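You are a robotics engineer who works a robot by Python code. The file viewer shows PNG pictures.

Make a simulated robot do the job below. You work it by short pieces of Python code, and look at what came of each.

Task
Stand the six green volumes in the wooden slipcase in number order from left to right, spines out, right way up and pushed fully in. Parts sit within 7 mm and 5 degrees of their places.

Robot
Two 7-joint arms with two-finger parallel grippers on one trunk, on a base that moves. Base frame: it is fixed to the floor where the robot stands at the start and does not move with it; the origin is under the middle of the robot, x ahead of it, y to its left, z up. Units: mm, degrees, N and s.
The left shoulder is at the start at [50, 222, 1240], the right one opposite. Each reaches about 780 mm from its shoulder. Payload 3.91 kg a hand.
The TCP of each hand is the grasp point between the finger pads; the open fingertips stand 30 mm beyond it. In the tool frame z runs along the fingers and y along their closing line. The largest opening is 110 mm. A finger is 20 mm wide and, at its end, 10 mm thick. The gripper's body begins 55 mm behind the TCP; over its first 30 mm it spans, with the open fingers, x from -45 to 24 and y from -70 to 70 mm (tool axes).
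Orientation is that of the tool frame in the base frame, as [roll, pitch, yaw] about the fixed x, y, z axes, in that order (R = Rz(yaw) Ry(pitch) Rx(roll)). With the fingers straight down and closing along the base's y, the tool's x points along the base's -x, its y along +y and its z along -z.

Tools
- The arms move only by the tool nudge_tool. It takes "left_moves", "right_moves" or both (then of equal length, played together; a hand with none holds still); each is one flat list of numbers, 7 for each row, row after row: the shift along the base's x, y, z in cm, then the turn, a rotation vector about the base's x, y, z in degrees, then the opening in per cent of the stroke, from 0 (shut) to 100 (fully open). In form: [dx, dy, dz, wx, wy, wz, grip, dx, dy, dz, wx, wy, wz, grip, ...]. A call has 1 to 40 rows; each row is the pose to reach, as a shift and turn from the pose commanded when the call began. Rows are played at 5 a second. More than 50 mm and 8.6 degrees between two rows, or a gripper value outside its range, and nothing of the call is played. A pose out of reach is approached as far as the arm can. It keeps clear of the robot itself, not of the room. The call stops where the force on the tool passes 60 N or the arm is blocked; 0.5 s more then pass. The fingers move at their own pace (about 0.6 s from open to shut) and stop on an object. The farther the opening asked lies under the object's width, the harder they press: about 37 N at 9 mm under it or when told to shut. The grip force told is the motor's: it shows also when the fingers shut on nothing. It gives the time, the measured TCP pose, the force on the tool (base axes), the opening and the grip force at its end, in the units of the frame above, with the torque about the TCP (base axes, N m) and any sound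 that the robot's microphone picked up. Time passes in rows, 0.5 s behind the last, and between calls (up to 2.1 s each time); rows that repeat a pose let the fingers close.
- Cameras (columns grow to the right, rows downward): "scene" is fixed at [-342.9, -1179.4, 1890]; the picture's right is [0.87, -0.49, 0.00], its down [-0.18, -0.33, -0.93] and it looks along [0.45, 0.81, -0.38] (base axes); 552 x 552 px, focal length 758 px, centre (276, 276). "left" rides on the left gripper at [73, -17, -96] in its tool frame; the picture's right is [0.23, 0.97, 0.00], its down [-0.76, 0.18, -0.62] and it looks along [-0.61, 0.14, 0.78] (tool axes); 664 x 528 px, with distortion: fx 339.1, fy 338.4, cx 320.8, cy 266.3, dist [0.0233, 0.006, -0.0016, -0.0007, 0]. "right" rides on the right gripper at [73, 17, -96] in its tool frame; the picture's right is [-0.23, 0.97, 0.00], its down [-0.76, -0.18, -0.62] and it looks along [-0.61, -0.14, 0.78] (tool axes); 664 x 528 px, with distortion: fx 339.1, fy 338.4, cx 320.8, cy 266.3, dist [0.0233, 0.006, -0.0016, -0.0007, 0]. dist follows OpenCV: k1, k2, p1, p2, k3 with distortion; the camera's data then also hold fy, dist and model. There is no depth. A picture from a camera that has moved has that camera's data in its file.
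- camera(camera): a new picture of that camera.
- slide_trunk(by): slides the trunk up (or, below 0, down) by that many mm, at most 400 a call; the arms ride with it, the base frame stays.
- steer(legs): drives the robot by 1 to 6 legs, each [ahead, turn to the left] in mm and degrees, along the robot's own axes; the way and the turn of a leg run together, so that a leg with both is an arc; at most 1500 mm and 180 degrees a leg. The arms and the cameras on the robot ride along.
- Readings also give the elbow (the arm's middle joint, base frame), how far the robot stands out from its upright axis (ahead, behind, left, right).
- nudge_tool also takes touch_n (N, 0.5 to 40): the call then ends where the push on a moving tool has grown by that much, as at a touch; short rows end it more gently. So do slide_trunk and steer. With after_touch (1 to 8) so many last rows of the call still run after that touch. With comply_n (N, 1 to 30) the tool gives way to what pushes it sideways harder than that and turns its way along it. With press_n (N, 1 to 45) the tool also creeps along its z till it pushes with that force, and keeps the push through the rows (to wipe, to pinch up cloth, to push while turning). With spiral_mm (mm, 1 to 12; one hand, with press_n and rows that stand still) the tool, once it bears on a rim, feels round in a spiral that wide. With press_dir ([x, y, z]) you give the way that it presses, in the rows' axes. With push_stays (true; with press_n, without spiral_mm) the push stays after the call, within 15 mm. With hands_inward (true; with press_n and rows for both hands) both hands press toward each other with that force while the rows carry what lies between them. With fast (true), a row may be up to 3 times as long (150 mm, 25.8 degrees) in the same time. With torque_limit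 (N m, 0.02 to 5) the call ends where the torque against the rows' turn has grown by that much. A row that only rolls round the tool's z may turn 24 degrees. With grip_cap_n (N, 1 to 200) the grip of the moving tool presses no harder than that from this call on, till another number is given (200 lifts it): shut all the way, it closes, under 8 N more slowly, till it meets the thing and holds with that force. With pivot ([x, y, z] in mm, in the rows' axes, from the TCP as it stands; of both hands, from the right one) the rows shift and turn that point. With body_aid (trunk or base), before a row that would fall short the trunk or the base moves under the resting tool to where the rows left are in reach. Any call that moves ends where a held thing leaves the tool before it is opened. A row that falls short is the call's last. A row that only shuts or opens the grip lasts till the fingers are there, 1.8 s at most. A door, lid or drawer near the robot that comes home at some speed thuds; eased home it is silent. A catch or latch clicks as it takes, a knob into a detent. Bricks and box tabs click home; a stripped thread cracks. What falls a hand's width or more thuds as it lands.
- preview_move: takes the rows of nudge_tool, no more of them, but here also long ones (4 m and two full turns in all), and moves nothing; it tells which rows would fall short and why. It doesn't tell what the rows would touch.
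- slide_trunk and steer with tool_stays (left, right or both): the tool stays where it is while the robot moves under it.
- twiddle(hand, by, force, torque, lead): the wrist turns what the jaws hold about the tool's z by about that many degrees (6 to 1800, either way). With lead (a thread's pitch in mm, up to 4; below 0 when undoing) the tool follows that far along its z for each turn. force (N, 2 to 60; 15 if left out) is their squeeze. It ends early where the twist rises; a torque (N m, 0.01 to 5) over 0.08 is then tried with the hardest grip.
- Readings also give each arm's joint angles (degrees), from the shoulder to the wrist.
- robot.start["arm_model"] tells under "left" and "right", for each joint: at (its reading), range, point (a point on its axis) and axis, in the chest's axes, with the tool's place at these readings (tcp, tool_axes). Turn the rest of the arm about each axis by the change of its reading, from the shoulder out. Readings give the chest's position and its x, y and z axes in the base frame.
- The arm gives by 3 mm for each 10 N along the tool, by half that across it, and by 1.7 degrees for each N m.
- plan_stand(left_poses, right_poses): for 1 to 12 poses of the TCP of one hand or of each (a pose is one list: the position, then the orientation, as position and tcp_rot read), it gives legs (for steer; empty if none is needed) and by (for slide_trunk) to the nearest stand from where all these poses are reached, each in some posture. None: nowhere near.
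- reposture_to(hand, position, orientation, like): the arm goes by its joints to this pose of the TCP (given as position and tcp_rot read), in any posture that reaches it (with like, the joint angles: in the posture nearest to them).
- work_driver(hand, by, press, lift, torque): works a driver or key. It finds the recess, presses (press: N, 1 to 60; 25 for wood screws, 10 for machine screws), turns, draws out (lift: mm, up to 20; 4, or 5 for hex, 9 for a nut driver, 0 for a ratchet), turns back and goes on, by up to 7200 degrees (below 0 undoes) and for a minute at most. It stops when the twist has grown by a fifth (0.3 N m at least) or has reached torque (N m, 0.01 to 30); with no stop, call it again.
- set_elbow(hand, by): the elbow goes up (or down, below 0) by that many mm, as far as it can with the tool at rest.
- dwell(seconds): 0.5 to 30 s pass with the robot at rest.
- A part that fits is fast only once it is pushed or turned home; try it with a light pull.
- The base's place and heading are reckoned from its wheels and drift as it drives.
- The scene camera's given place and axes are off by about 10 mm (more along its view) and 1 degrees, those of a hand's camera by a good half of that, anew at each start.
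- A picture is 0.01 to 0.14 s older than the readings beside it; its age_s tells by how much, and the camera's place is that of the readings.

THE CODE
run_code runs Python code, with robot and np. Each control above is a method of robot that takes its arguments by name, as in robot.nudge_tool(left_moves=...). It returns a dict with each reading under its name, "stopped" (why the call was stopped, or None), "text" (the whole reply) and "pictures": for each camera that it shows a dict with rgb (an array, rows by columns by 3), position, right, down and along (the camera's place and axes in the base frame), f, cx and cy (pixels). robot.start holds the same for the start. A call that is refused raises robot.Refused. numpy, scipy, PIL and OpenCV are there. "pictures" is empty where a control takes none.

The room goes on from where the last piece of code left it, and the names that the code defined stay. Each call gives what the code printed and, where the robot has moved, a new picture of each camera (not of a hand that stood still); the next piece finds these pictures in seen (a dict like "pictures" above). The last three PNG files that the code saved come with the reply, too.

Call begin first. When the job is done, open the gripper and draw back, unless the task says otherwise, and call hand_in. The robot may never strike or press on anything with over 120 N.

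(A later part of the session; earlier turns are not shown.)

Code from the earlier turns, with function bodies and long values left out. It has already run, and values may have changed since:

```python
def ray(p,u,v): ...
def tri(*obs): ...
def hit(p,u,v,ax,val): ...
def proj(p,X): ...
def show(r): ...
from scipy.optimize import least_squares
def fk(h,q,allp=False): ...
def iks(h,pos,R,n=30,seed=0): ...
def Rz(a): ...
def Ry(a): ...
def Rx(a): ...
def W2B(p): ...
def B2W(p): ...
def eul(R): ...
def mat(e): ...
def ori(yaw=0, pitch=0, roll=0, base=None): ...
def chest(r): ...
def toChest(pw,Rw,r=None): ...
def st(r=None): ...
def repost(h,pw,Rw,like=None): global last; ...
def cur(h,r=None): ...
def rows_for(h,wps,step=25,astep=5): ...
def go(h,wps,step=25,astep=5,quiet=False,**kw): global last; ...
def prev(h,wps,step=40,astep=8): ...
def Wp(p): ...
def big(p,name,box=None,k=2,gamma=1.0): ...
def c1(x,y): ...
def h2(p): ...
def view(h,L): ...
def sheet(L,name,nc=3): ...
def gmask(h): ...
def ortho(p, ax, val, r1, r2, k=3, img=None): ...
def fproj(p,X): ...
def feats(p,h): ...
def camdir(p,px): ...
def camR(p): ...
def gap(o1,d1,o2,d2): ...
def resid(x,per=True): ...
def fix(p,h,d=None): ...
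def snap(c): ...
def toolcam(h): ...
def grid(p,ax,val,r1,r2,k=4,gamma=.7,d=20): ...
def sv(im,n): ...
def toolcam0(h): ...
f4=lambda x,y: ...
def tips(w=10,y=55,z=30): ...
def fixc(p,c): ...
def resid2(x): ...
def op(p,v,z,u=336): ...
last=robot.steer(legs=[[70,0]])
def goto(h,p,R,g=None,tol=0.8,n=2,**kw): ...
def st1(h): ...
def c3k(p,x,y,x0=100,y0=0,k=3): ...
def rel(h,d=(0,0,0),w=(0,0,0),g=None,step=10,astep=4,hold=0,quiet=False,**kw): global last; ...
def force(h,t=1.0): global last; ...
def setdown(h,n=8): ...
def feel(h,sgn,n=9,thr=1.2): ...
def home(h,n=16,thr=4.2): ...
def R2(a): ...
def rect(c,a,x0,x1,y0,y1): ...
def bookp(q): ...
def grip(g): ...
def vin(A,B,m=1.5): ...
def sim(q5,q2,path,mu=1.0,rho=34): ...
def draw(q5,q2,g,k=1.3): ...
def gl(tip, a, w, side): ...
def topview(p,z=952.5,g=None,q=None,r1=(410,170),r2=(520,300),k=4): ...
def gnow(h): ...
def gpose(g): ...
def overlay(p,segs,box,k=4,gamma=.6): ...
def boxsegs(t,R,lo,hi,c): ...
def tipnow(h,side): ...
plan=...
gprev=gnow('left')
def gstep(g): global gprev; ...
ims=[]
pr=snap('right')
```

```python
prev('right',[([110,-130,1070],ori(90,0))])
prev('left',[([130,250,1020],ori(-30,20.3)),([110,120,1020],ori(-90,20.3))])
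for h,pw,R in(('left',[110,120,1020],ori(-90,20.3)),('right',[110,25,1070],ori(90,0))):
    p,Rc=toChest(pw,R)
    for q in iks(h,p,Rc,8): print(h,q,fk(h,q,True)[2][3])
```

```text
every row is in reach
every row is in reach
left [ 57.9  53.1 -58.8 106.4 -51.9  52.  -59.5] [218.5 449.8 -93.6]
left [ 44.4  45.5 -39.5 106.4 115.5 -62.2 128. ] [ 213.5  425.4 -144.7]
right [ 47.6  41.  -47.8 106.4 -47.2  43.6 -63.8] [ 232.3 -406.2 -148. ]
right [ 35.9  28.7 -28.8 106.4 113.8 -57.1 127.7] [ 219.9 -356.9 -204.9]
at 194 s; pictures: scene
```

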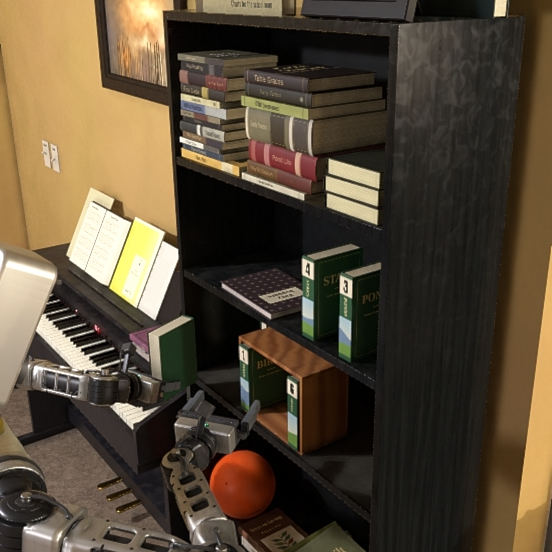

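```python
goto('right',[110,-130,1070],ori(90,0),110,n=0,step=20,astep=3)
go('left',[([130,250,1020],ori(-30,20.3))],step=15,astep=2.5,quiet=True);st1('left')
go('left',[([110,120,1020],ori(-90,20.3))],step=12,astep=2.5,quiet=True);st1('left')
pr=snap('right');big(pr,'b.png',box=(0,0,664,400),k=2,gamma=.7)
```

```text
right W [ 110.6 -131.9 1071.8] ypr [89.9  0.1  0.1] open 109.6 gf 0.2 F [ 0.4  0.5 -0.6] T [-0.01, -0.03, 0.0] q [40, 60, -37, 100, -26, 64, -78]
left W [ 130.9  249.3 1022.6] ypr [-29.6  20.2   0.2] open 37.9 gf 36.5 F [ 0.5  0.8 -5.1] T [0.1, 0.18, 0.0] q [62, 81, -73, 136, 25, -28, -121]
left W [ 108.1  119.8 1019. ] ypr [-90.2  20.1  -0.2] open 37.9 gf 36.6 F [ 0.4  0.4 -5.1] T [0.23, -0.0, -0.01] q [110, 51, -127, 107, 3, 38, -102]
at 210 s; pictures: scene, right, left, b.png
```

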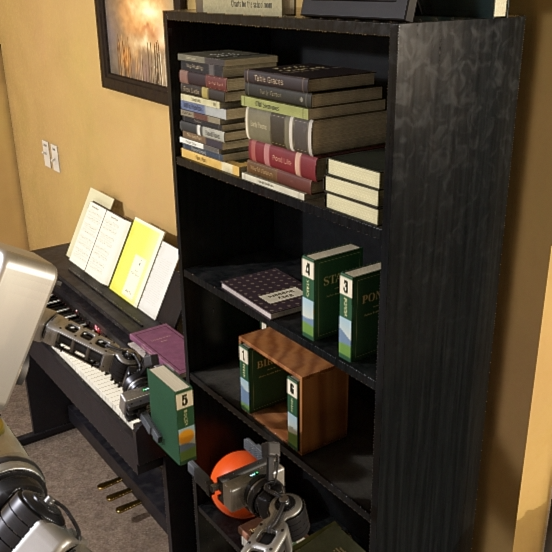

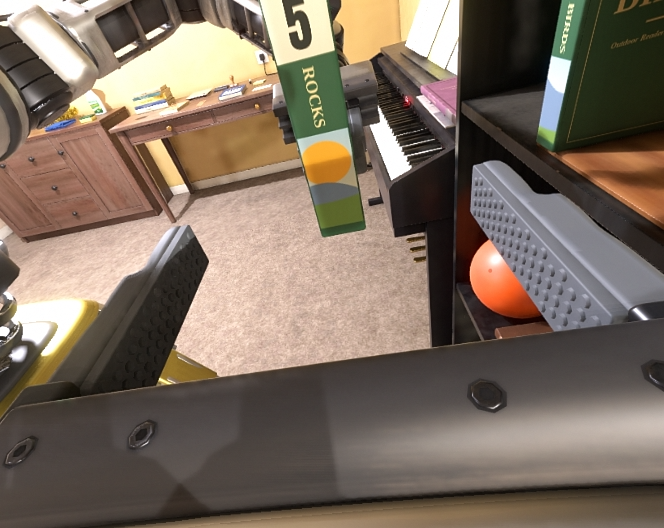

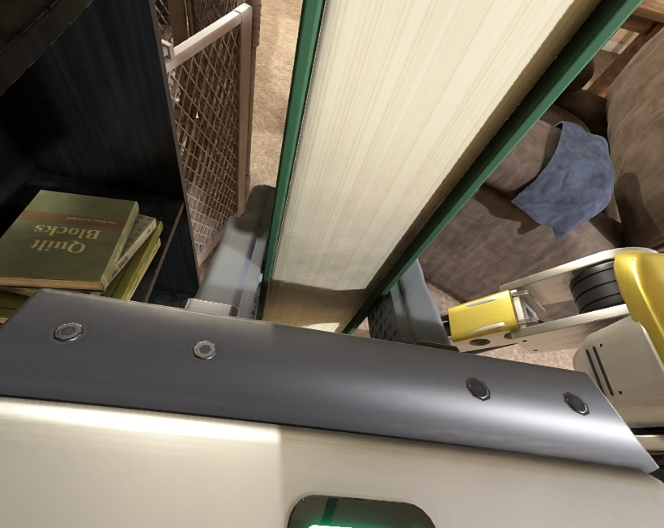

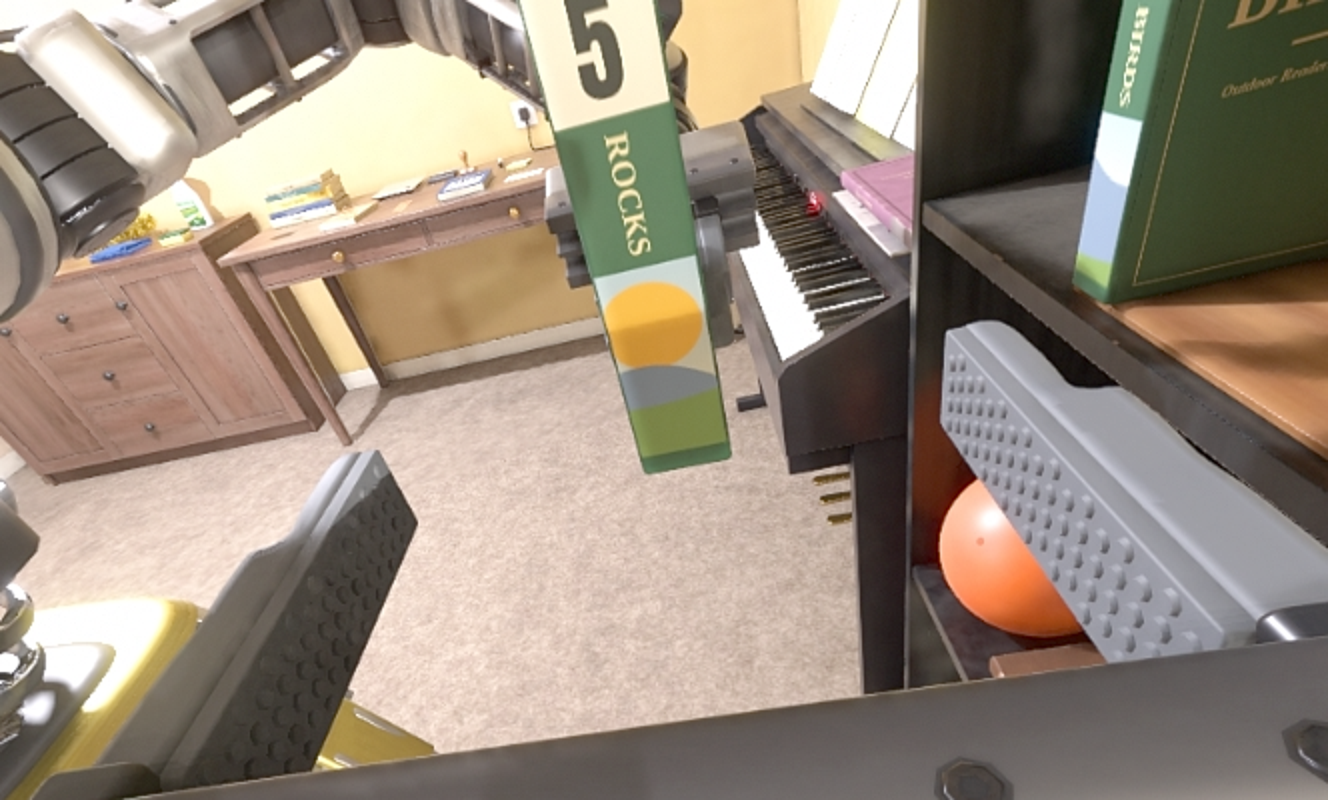

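```python
def spinefit(p,pts,x0,wid):
    # pts: list of (side(+1 left/-1 right as seen), height, px, py); x0=[u,v,z,yaw of inward normal]
    def f(x):
        R=ori(x[3],x[4],x[5],np.eye(3))
        X=np.array([x[:3]+R@[0,s_*wid/2,h_] for s_,h_,_,_ in pts])
        return np.r_[(fproj(p,X)-np.array([[a,b] for _,_,a,b in pts])).ravel(),(x[3]-x0[3])/1.,x[4]/1.,x[5]/2.]
    o=least_squares(f,np.r_[x0,0,0]);return o.x,np.abs(o.fun).max()
k=lambda s_,h_,x,y:(s_,h_,x/2-.5,y/2-.5)
print(spinefit(pr,[k(1,126.3,553,131),k(-1,126.3,670,101),k(1,82.3,593,278),k(-1,82.3,695,255),k(1,7.7,640,461),k(-1,7.7,728,443)],[108,20,985,90],36.3))
goto('right',[108,-40,1070],ori(90,0),70,n=1,step=12)
pr=snap('right');big(pr,'b.png',box=(180,0,480,360),k=4,gamma=.9)
```

```text
(array([106.2,  19.7, 986.4,  90. ,   0.4,   0.4]), np.float64(0.7033917752934826))
right W [ 107.3  -40.  1071.1] ypr [90.4  0.1  0.1] open 69.6 gf 0.0 F [-0.3 -0.1  0.2] T [-0.01, 0.0, -0.01] q [45, 51, -43, 106, -37, 51, -71]
at 212 s; pictures: scene, right, b.png
```

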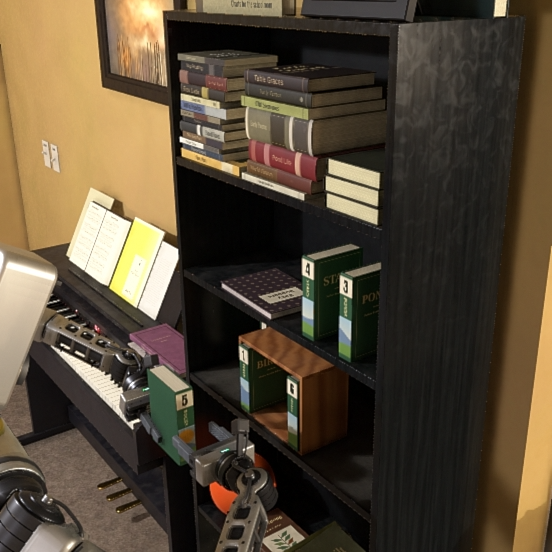

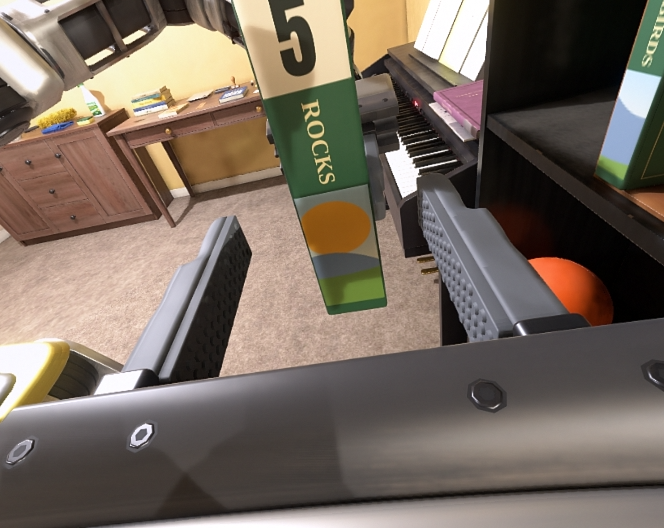

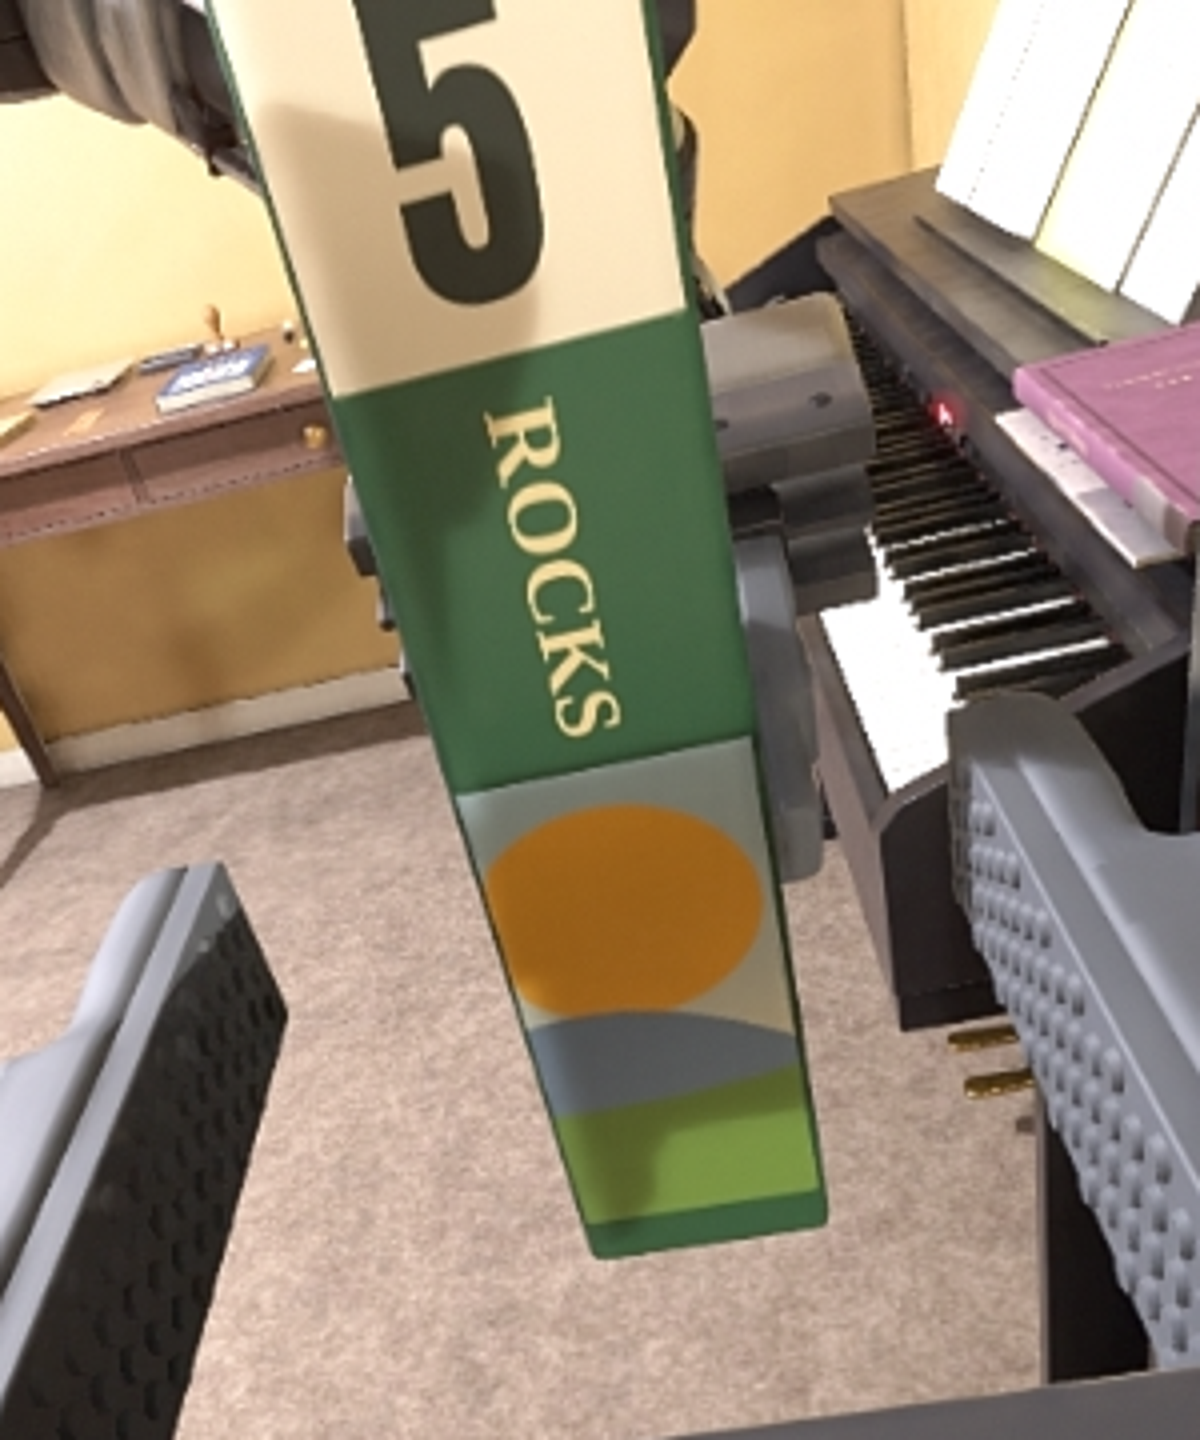

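```python
k=lambda s_,h_,x,y:(s_,h_,180+x/4-.5,y/4-.5)
x,e=spinefit(pr,[k(1,126.3,335,398),k(-1,126.3,686,309),k(1,82.3,457,797),k(-1,82.3,750,736),k(1,7.7,586,1224),k(-1,7.7,818,1190)],[108,20,985,90],36.3);print(x,e)
t,R=cur('right')
tgt=x[:3]+ori(x[3],x[4],x[5],np.eye(3))@[6,0,85];print(tgt,tgt-t)
rel('right',tgt-t,step=5,touch_n=4)
if not last['stopped']:
    rel('right',g=0,hold=3,grip_cap_n=8);st1('left')
```

```text
[106.7  21.4 984.7  89.8   0.5   0.2] 1.2102364558315344
[ 107.    28.1 1069.6] [-0.2 68.2 -1.5]
right W [ 106.    29.8 1069.4] ypr [90.4  0.   0.1] open 69.6 gf 0.1 F [-1.1 -0.3 -0.4] T [0.02, -0.0, -0.04] q [50, 42, -51, 107, -44, 42, -66]
right W [ 106.1   29.5 1069.8] ypr [90.  -0.2  0.1] open 37.8 gf 5.8 F [1.  0.9 0.3] T [-0.02, -0.04, -0.23] q [50, 42, -51, 107, -44, 41, -66]
left W [ 107.6  118.4 1019. ] ypr [-90.2  20.   -0. ] open 37.9 gf 37.1 F [-1.5 -0.5 -4.2] T [0.2, -0.05, 0.06] q [110, 52, -127, 107, 3, 38, -102]
at 219 s; pictures: scene, right
```

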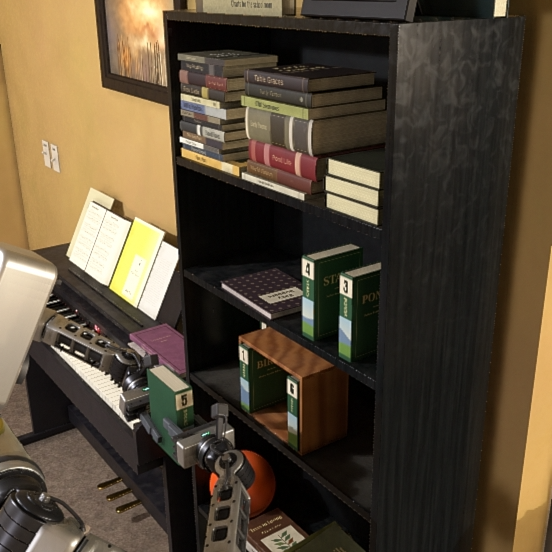

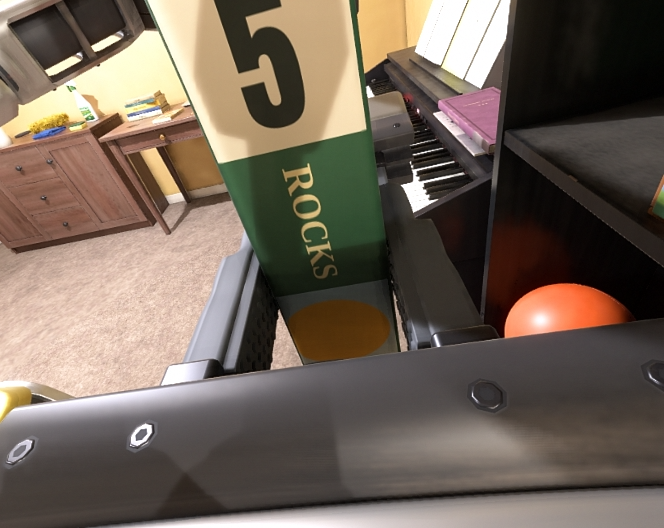

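```python
rel('right',g=0,hold=4,grip_cap_n=200)
assert last['right_grasp_force']>30
rel('left',g=65,hold=2);st1('right')
rel('left',(0,70,10),step=10);st1('right')
assert B2W(last['right_wrist_force'])[2]<-3.5
go('left',[([110,260,1060],ori(-70,5),110),([170,300,1080],ori(-40,-12),110)],step=20,astep=4,quiet=True);st1('left')
go('right',[([130,10,1060],ori(45,0)),([190,5,1048],ori(0.2,0))],step=12,astep=2.5,quiet=True);st1('right')
```

```text
right W [ 106.5   29.4 1069.7] ypr [90.  -0.   0.1] open 37.9 gf 36.6 F [ 1.8 -0.6 -0.3] T [-0.09, -0.02, -0.27] q [50, 42, -51, 107, -44, 41, -66]
left W [ 108.6  119.  1019.5] ypr [-90.2  19.8  -0.1] open 64.9 gf 0.0 F [-0.4 -0.1  0.4] T [-0.02, -0.05, 0.01] q [110, 51, -126, 106, 3, 38, -102]
right W [ 105.7   29.7 1069. ] ypr [90.3  0.4  0.1] open 37.9 gf 36.6 F [-0.   1.5 -0.4] T [-0.27, -0.04, 0.01] q [50, 42, -52, 107, -44, 42, -66]
left W [ 108.4  190.6 1029.2] ypr [-90.2  19.8  -0.1] open 64.9 gf 0.0 F [-0.7  0.8  0.6] T [-0.0, -0.01, -0.01] q [108, 63, -122, 104, -7, 50, -96]
right W [ 108.1   29.5 1069. ] ypr [90.4  0.3  0.1] open 37.9 gf 36.7 F [-0.5 -0.7  0.8] T [-0.25, 0.02, 0.01] q [50, 42, -52, 107, -44, 42, -66]
Traceback (most recent call last):
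  File "code48", line 6, in <module>
    assert B2W(last['right_wrist_force'])[2]<-3.5
           ^^^^^^^^^^^^^^^^^^^^^^^^^^^^^^^^^^^^^^
AssertionError
at 224 s; pictures: scene, right, left
```

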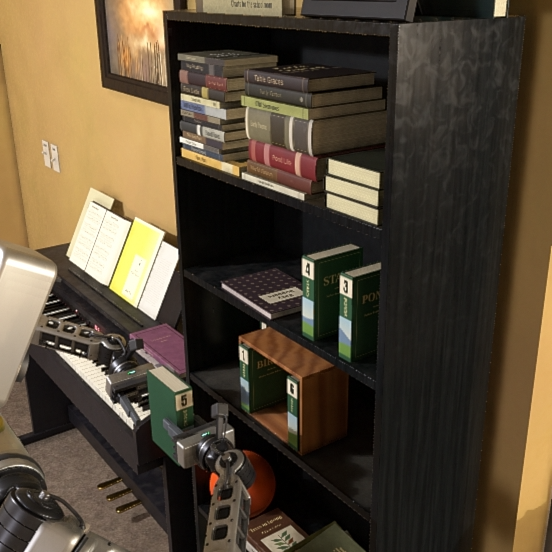

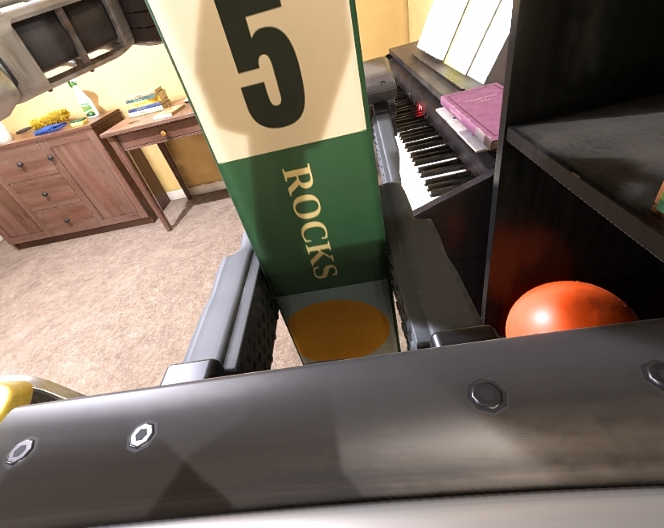

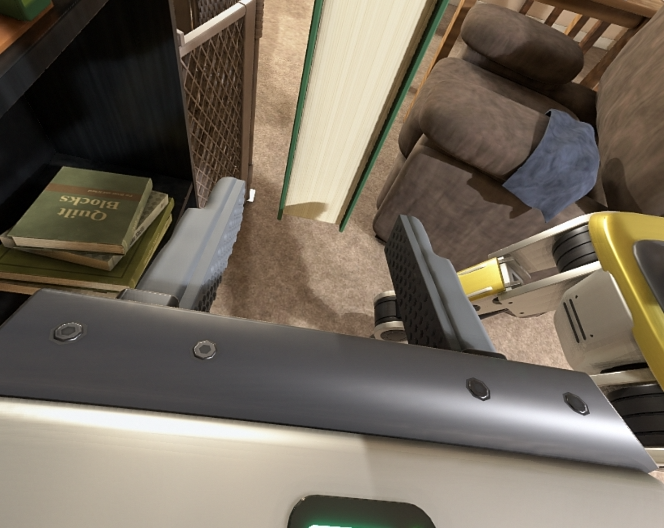

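```python
go('left',[([110,260,1060],ori(-70,5),110),([170,300,1080],ori(-40,-12),110)],step=20,astep=4,quiet=True);st1('left')
go('right',[([130,10,1060],ori(45,0)),([190,5,1048],ori(0.2,0))],step=12,astep=2.5,quiet=True);st1('right')
goto('right',[205,5,1047],ori(0.1,0.0),n=1)
goto('left',[200,230,1080],ori(-35,-12),110,n=0)
force('right')
pr=snap('right');sv(grid(pr,0,337,(200,-110),(1120,930),k=4),'b.png')
pl=snap('left');big(pl,'a.png',box=(100,0,664,360),k=3,gamma=.8)
```

```text
left W [ 171.1  300.6 1079.3] ypr [-40.  -11.7   0.1] open 110.0 gf 0.0 F [0.5 0.2 0.5] T [0.01, 0.04, 0.04] q [83, 82, -103, 115, 69, 30, -169]
right W [ 190.2    3.9 1048.7] ypr [ 0.1  0.2 -0.3] open 37.9 gf 36.4 F [-0.2 -0.7  0.1] T [-0.02, 0.23, 0.01] q [88, 22, -107, 118, -8, -97, -76]
right W [ 204.6    4.1 1046.6] ypr [-0.1  0.2  0.1] open 37.9 gf 36.2 F [-0.  -1.2 -0.7] T [0.04, 0.24, 0.0] q [88, 22, -106, 115, -8, -94, -75]
left W [ 199.4  229.9 1081.4] ypr [-35.3 -12.    0. ] open 110.0 gf 0.0 F [-0.1 -1.3 -0.1] T [-0.0, -0.03, -0.03] q [22, 54, -26, 117, 13, -4, -134]
mean F [-0.48, 0.25, 0.1] T [-0.029, 0.305, 0.01] at [ 205.     4.1 1047. ]
at 242 s; pictures: scene, right, left, b.png, a.png
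```

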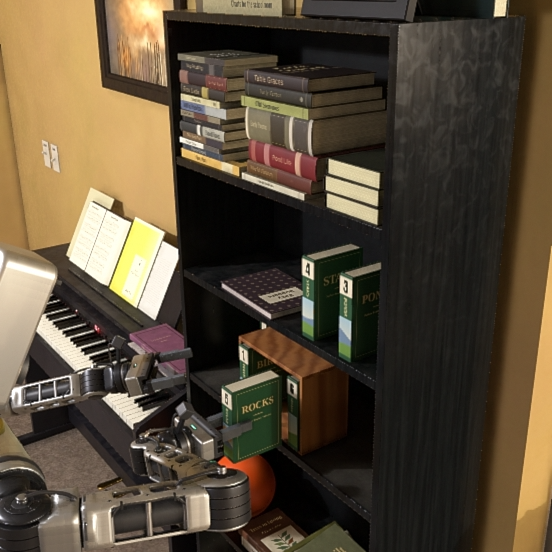

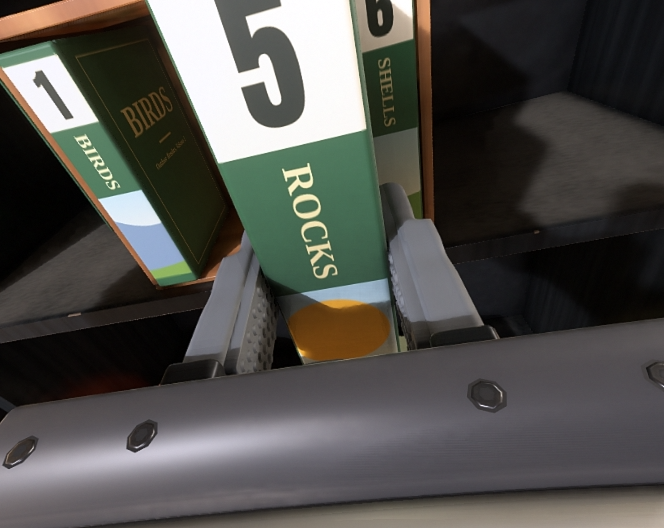

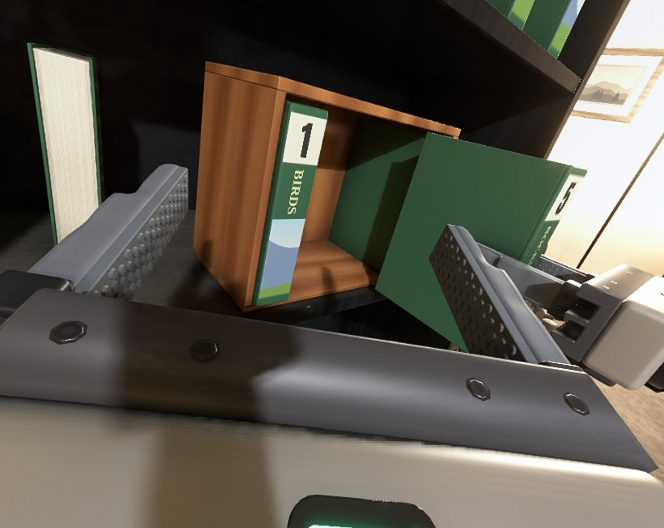

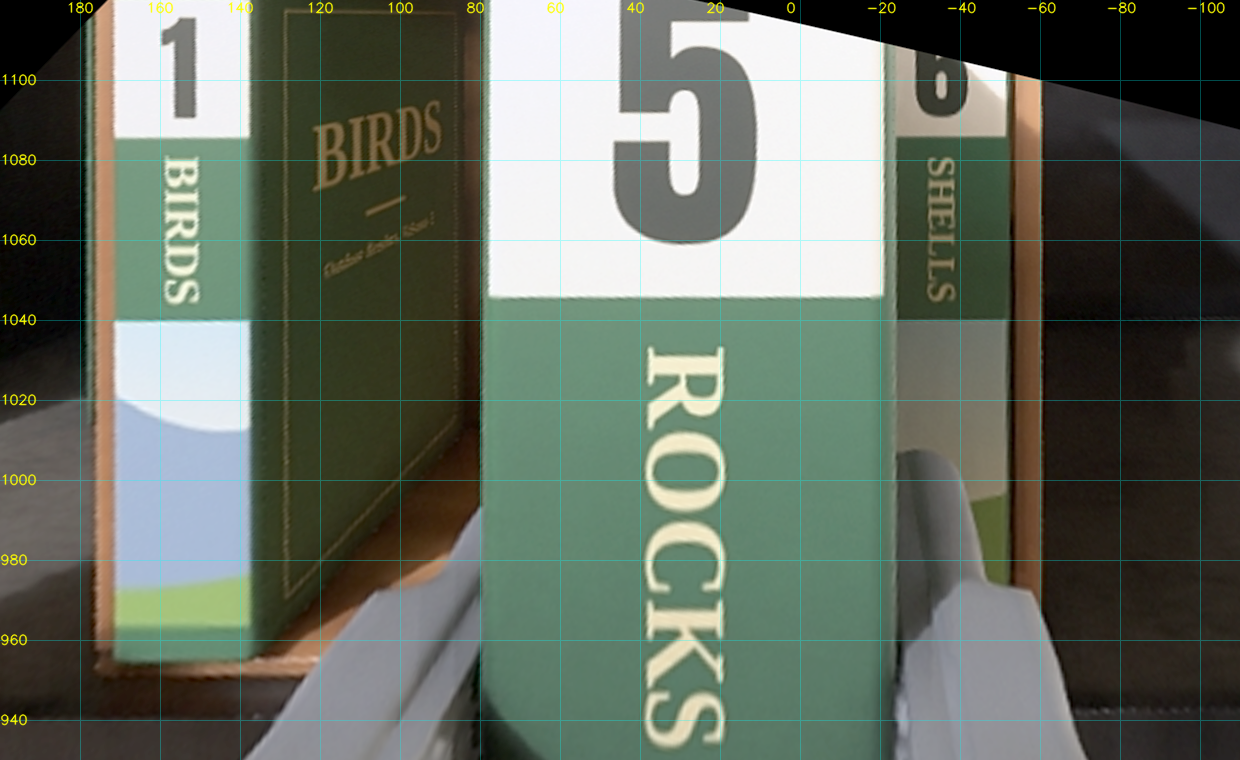

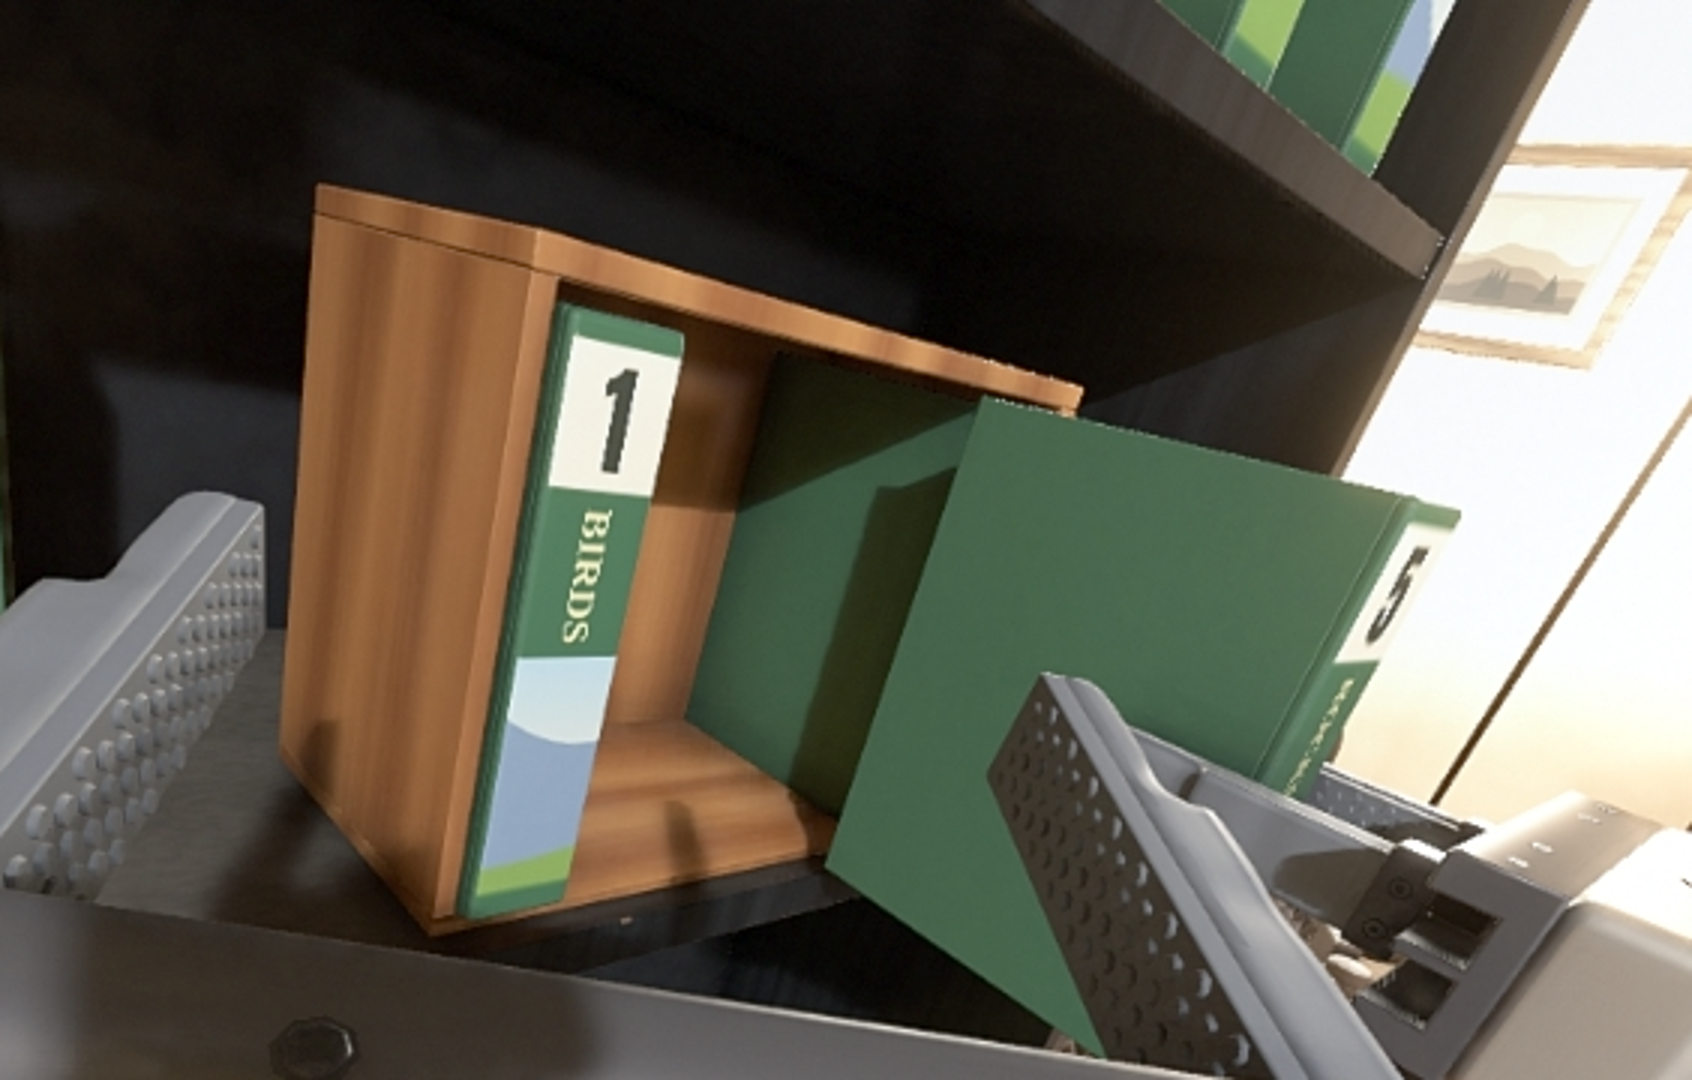

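```python
for nm,(x,y) in dict(top_fore=(982,396),bot_fore=(826,865),top_spine=(1414,494)).items(): print(nm,hit(*c3k(pl,x,y),1,23))
print('case', hit(*c3k(pl,1084,385),0,337),hit(*c3k(pl,558,278),0,337),hit(*c3k(pl,685,717),0,451), hit(*c3k(pl,432,936),0,337))
rel('right',(4,1,0),hold=1)
rel('right',(40,0,0),step=3,touch_n=3)
if not last['stopped']: rel('right',(44,0,0),step=4,touch_n=3)
pl=snap('left');big(pl,'a.png',box=(100,0,664,360),k=3,gamma=.8)
```

```text
top_fore [ 320.4   23.  1127.5]
bot_fore [318.2  23.  961.2]
top_spine [ 201.    23.  1129.4]
case [ 337.   -57.9 1138.7] [ 337.   167.9 1129.6] [451.  -16.7 959.4] [337.  173.9 951.8]
right W [ 208.1    4.8 1046.8] ypr [0.1 0.1 0.1] open 37.9 gf 36.9 F [ 1.1  0.5 -0.6] T [-0.03, 0.28, 0.03] q [88, 22, -106, 114, -8, -94, -75]
right W [ 249.1    4.6 1046.9] ypr [0.  0.1 0.1] open 37.9 gf 37.0 F [-0.5 -0.2 -0.2] T [-0.02, 0.28, -0.04] q [88, 22, -105, 106, -7, -86, -75]
right W [ 293.1    6.1 1046.1] ypr [0.1 0.2 0.1] open 37.9 gf 36.4 F [-0.4 -0.1  0.1] T [0.01, 0.27, 0.05] q [88, 19, -105, 95, -7, -77, -74]
at 248 s; pictures: scene, right, a.png
```

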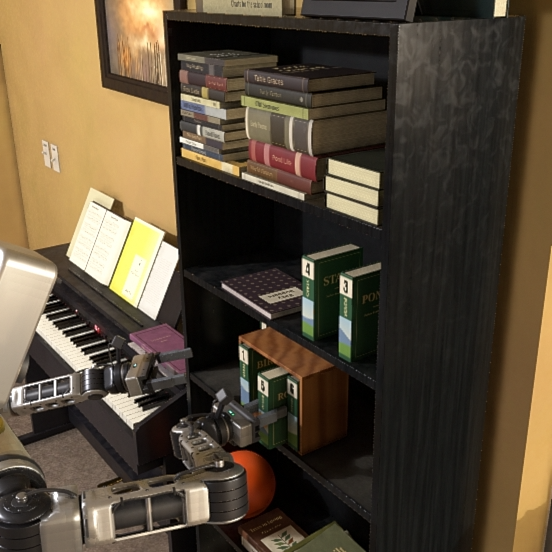

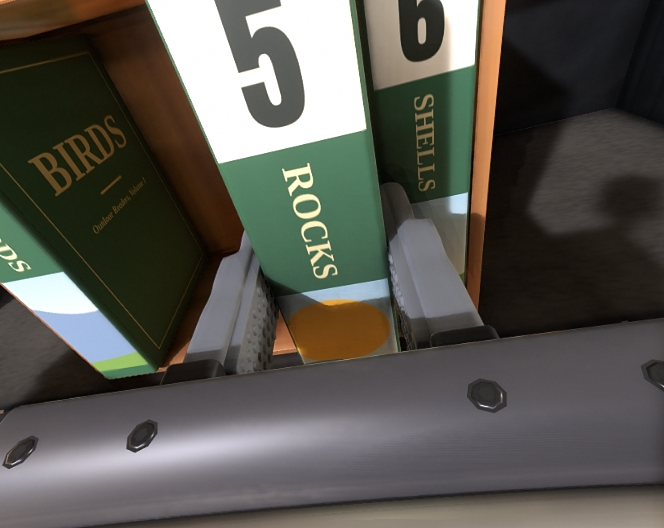

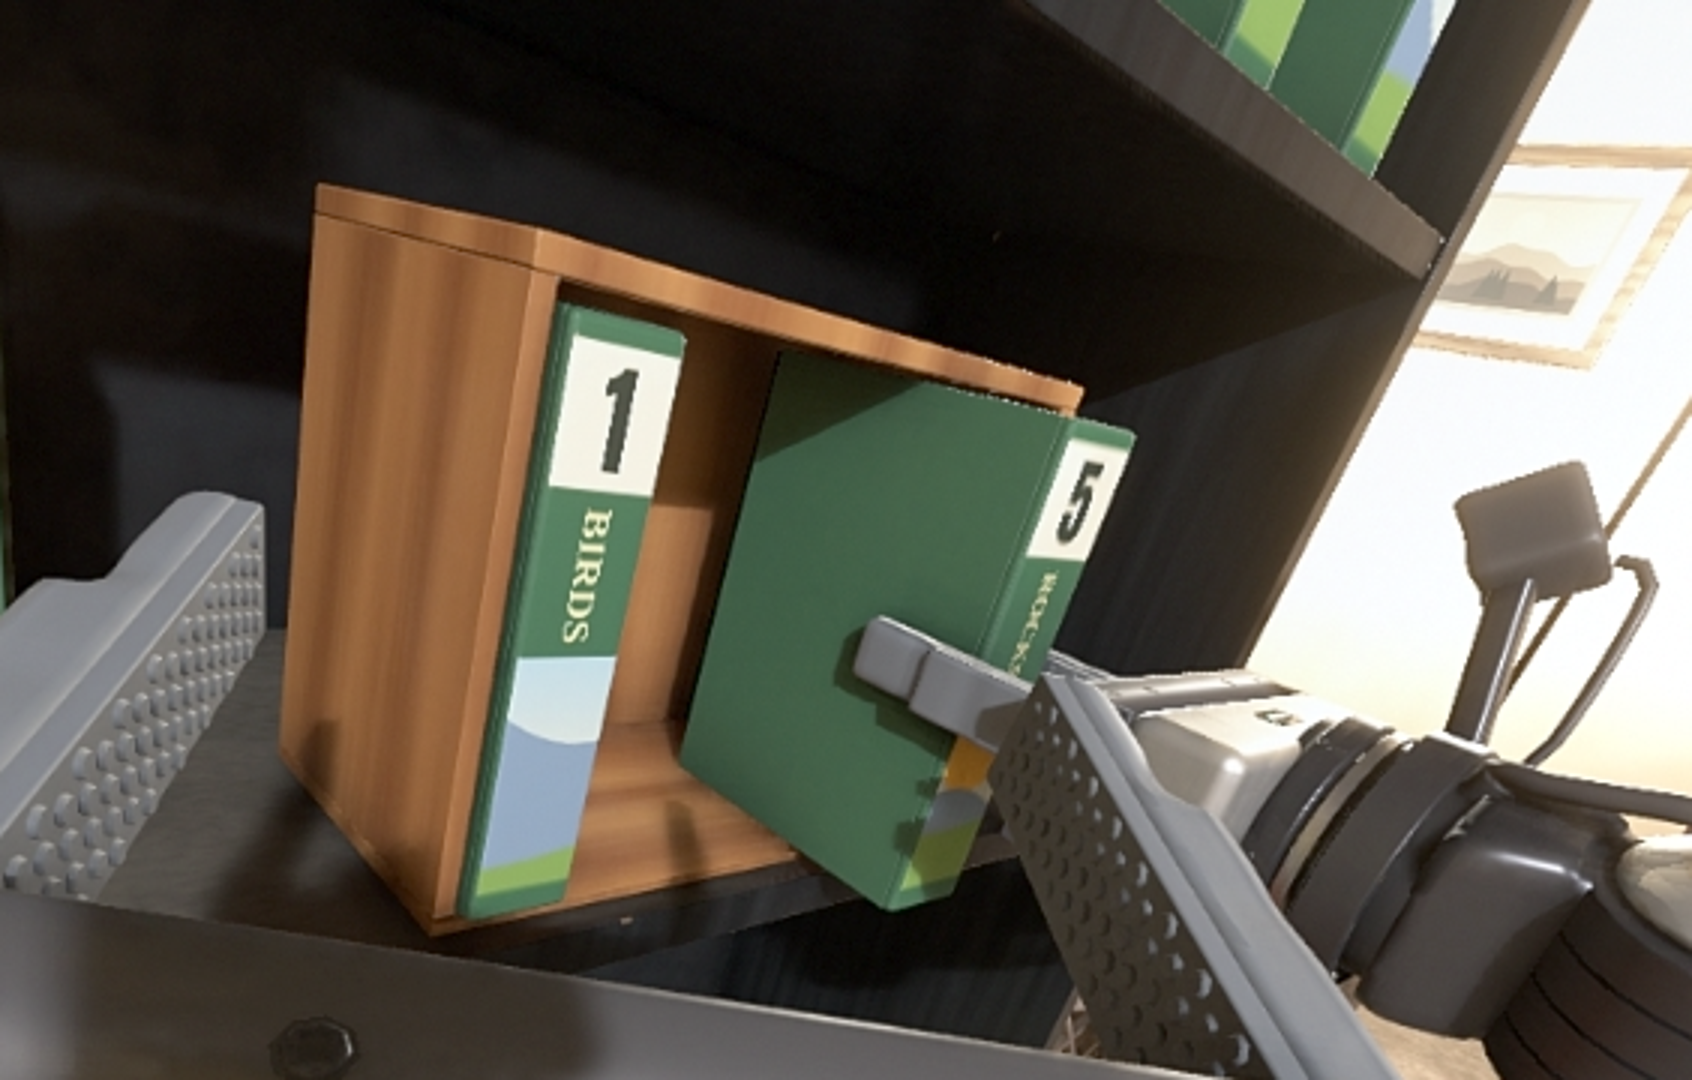

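```python
rel('right',(2.5,-2,0.5),w=(0,-.6,0),hold=3)
print(feel('right',-1,thr=2.6))
def setdown(h,n=8,dF=2.5):
    global last
    last=robot.dwell(seconds=1);F0=last[h+'_wrist_force'][2];print('F0',F0)
    for i in range(n):
        rel(h,(0,0,-1),hold=4)
        if last[h+'_wrist_force'][2]-F0>dF: return True
    return False
print(setdown('right'))
```

```text
right W [ 294.7    3.5 1048.5] ypr [ 0.3 -0.7  0.2] open 37.9 gf 36.6 F [-0.5  0.1 -0.3] T [0.01, 0.29, 0.01] q [88, 20, -105, 95, -8, -77, -73]
right W [ 294.9    3.1 1048.8] ypr [ 0.1 -0.7  0.2] open 37.9 gf 36.5 F [-0.2  1.5  0.6] T [-0.02, 0.25, 0.01] q [88, 20, -105, 95, -8, -77, -74]
right W [ 294.6    2.2 1047. ] ypr [ 0.1 -0.7  0.2] open 37.9 gf 36.4 F [-0.3  0.2 -0.3] T [-0.01, 0.24, 0.02] q [88, 20, -106, 95, -8, -77, -73]
right W [ 294.1    1.9 1046.9] ypr [-0.  -0.6  0.1] open 37.9 gf 35.7 F [ 0.7 -0.3 -0.3] T [-0.01, 0.26, 0.0] q [88, 20, -106, 96, -8, -77, -73]
right W [ 294.9   -0.6 1047.4] ypr [ 0.3 -0.5  0. ] open 37.9 gf 37.0 F [-0.9  1.6 -0.8] T [-0.09, 0.3, 0.09] q [88, 20, -106, 96, -8, -77, -73]
right W [ 294.9   -0.7 1047.4] ypr [ 0.3 -0.4  0. ] open 37.9 gf 36.4 F [-0.9  3.   0.1] T [-0.07, 0.3, 0.14] q [88, 20, -106, 96, -8, -77, -73]
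True
F0 0.0
right W [ 294.9   -0.7 1047.3] ypr [ 0.3 -0.5  0. ] open 37.9 gf 36.6 F [1.2 2.1 0.1] T [-0.09, 0.26, 0.15] q [88, 20, -106, 96, -8, -76, -73]
right W [ 295.2   -0.7 1046.9] ypr [ 0.3 -0.8 -0. ] open 37.9 gf 36.7 F [-1.1  3.3 -0.6] T [-0.14, 0.2, 0.14] q [88, 20, -106, 96, -8, -76, -73]
right W [ 294.3    1.1 1044.6] ypr [ 0.5 -0.8 -0. ] open 37.9 gf 36.5 F [0.7 4.4 0.7] T [-0.1, 0.22, 0.15] q [88, 20, -106, 96, -9, -77, -73]
right W [ 294.3    1.  1044.5] ypr [ 0.5 -0.7  0. ] open 37.9 gf 35.9 F [0.4 5.  0.5] T [-0.07, 0.27, 0.17] q [88, 20, -106, 96, -9, -76, -73]
right W [ 294.2    0.9 1042.7] ypr [ 0.3 -0.8 -0. ] open 37.9 gf 36.3 F [ 0.6  3.1 -0.6] T [-0.09, 0.22, 0.14] q [88, 20, -106, 95, -9, -77, -73]
right W [ 294.1    0.8 1042.4] ypr [ 0.5 -0.9  0. ] open 37.9 gf 37.1 F [ 1.5  4.3 -0.5] T [-0.1, 0.2, 0.16] q [88, 20, -106, 95, -9, -76, -73]
right W [ 294.1    0.9 1042.4] ypr [ 0.3 -1.   0. ] open 37.9 gf 36.8 F [-2.3  2.5  0. ] T [-0.06, 0.22, 0.17] q [87, 20, -106, 95, -9, -76, -73]
right W [ 293.8    0.8 1042.2] ypr [ 0.5 -1.2  0. ] open 37.9 gf 36.7 F [ 0.8  3.6 -0.3] T [-0.09, 0.18, 0.13] q [87, 20, -106, 95, -10, -77, -73]
False
at 264 s; pictures: scene, right
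```

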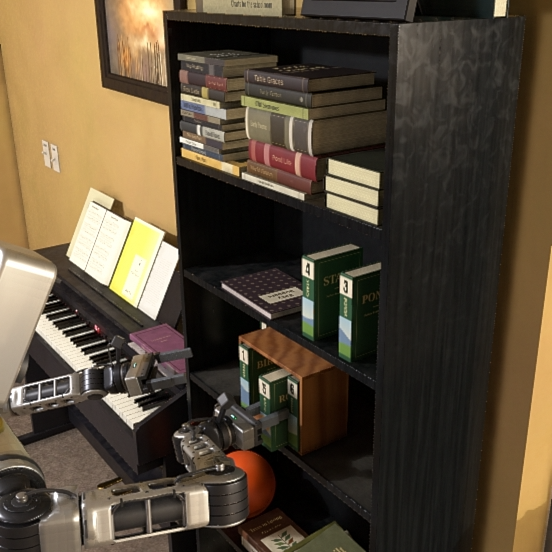

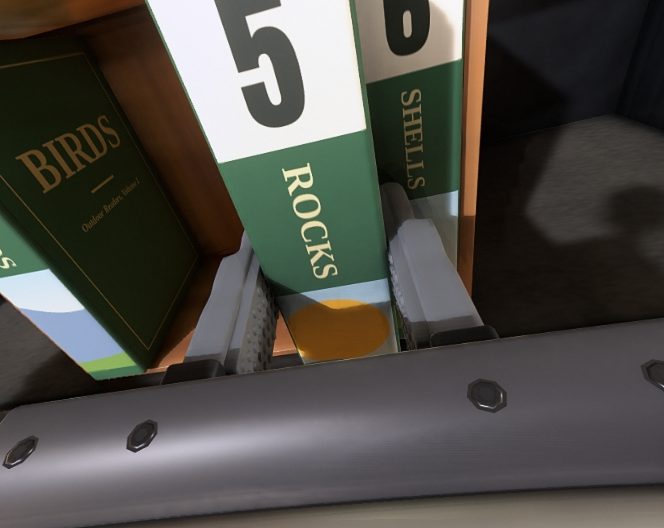

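```python
rel('right',g=50,hold=2)
rel('right',(-55,0,0),step=8)
pl=snap('left');big(pl,'b.png',box=(100,0,664,360),k=3,gamma=.8)
goto('right',[245,1.5,1015],ori(0.2,0),0,n=0)
rel('right',(46,0,0),step=3,touch_n=6.5)
pl=snap('left');big(pl,'a.png',box=(100,0,664,360),k=3,gamma=.8)
```

```text
right W [ 293.3   -0.3 1042.4] ypr [-0.1 -1.1 -0. ] open 49.8 gf 0.1 F [ 0.5 -0.3  0.1] T [-0.0, -0.01, -0.03] q [87, 20, -106, 95, -9, -77, -73]
right W [ 239.9    0.  1039.3] ypr [ 0.1 -1.  -0. ] open 49.8 gf 0.0 F [0.4 0.3 0.7] T [-0.0, -0.02, -0.03] q [86, 23, -106, 108, -11, -87, -74]
right W [ 244.2    1.7 1015. ] ypr [-0.1 -0.1  0.2] open 0.1 gf 17.8 F [ 0.2 -0.2  0. ] T [0.02, 0.01, 0.01] q [84, 22, -107, 105, -12, -86, -73]
right W [ 290.7   -0.6 1015.9] ypr [-0.  -0.1  0.1] open 0.1 gf 18.2 F [-2.2 -0.6  2. ] T [0.02, -0.02, 0.02] q [85, 20, -107, 94, -11, -78, -71]
at 272 s; pictures: scene, right, b.png, a.png
```

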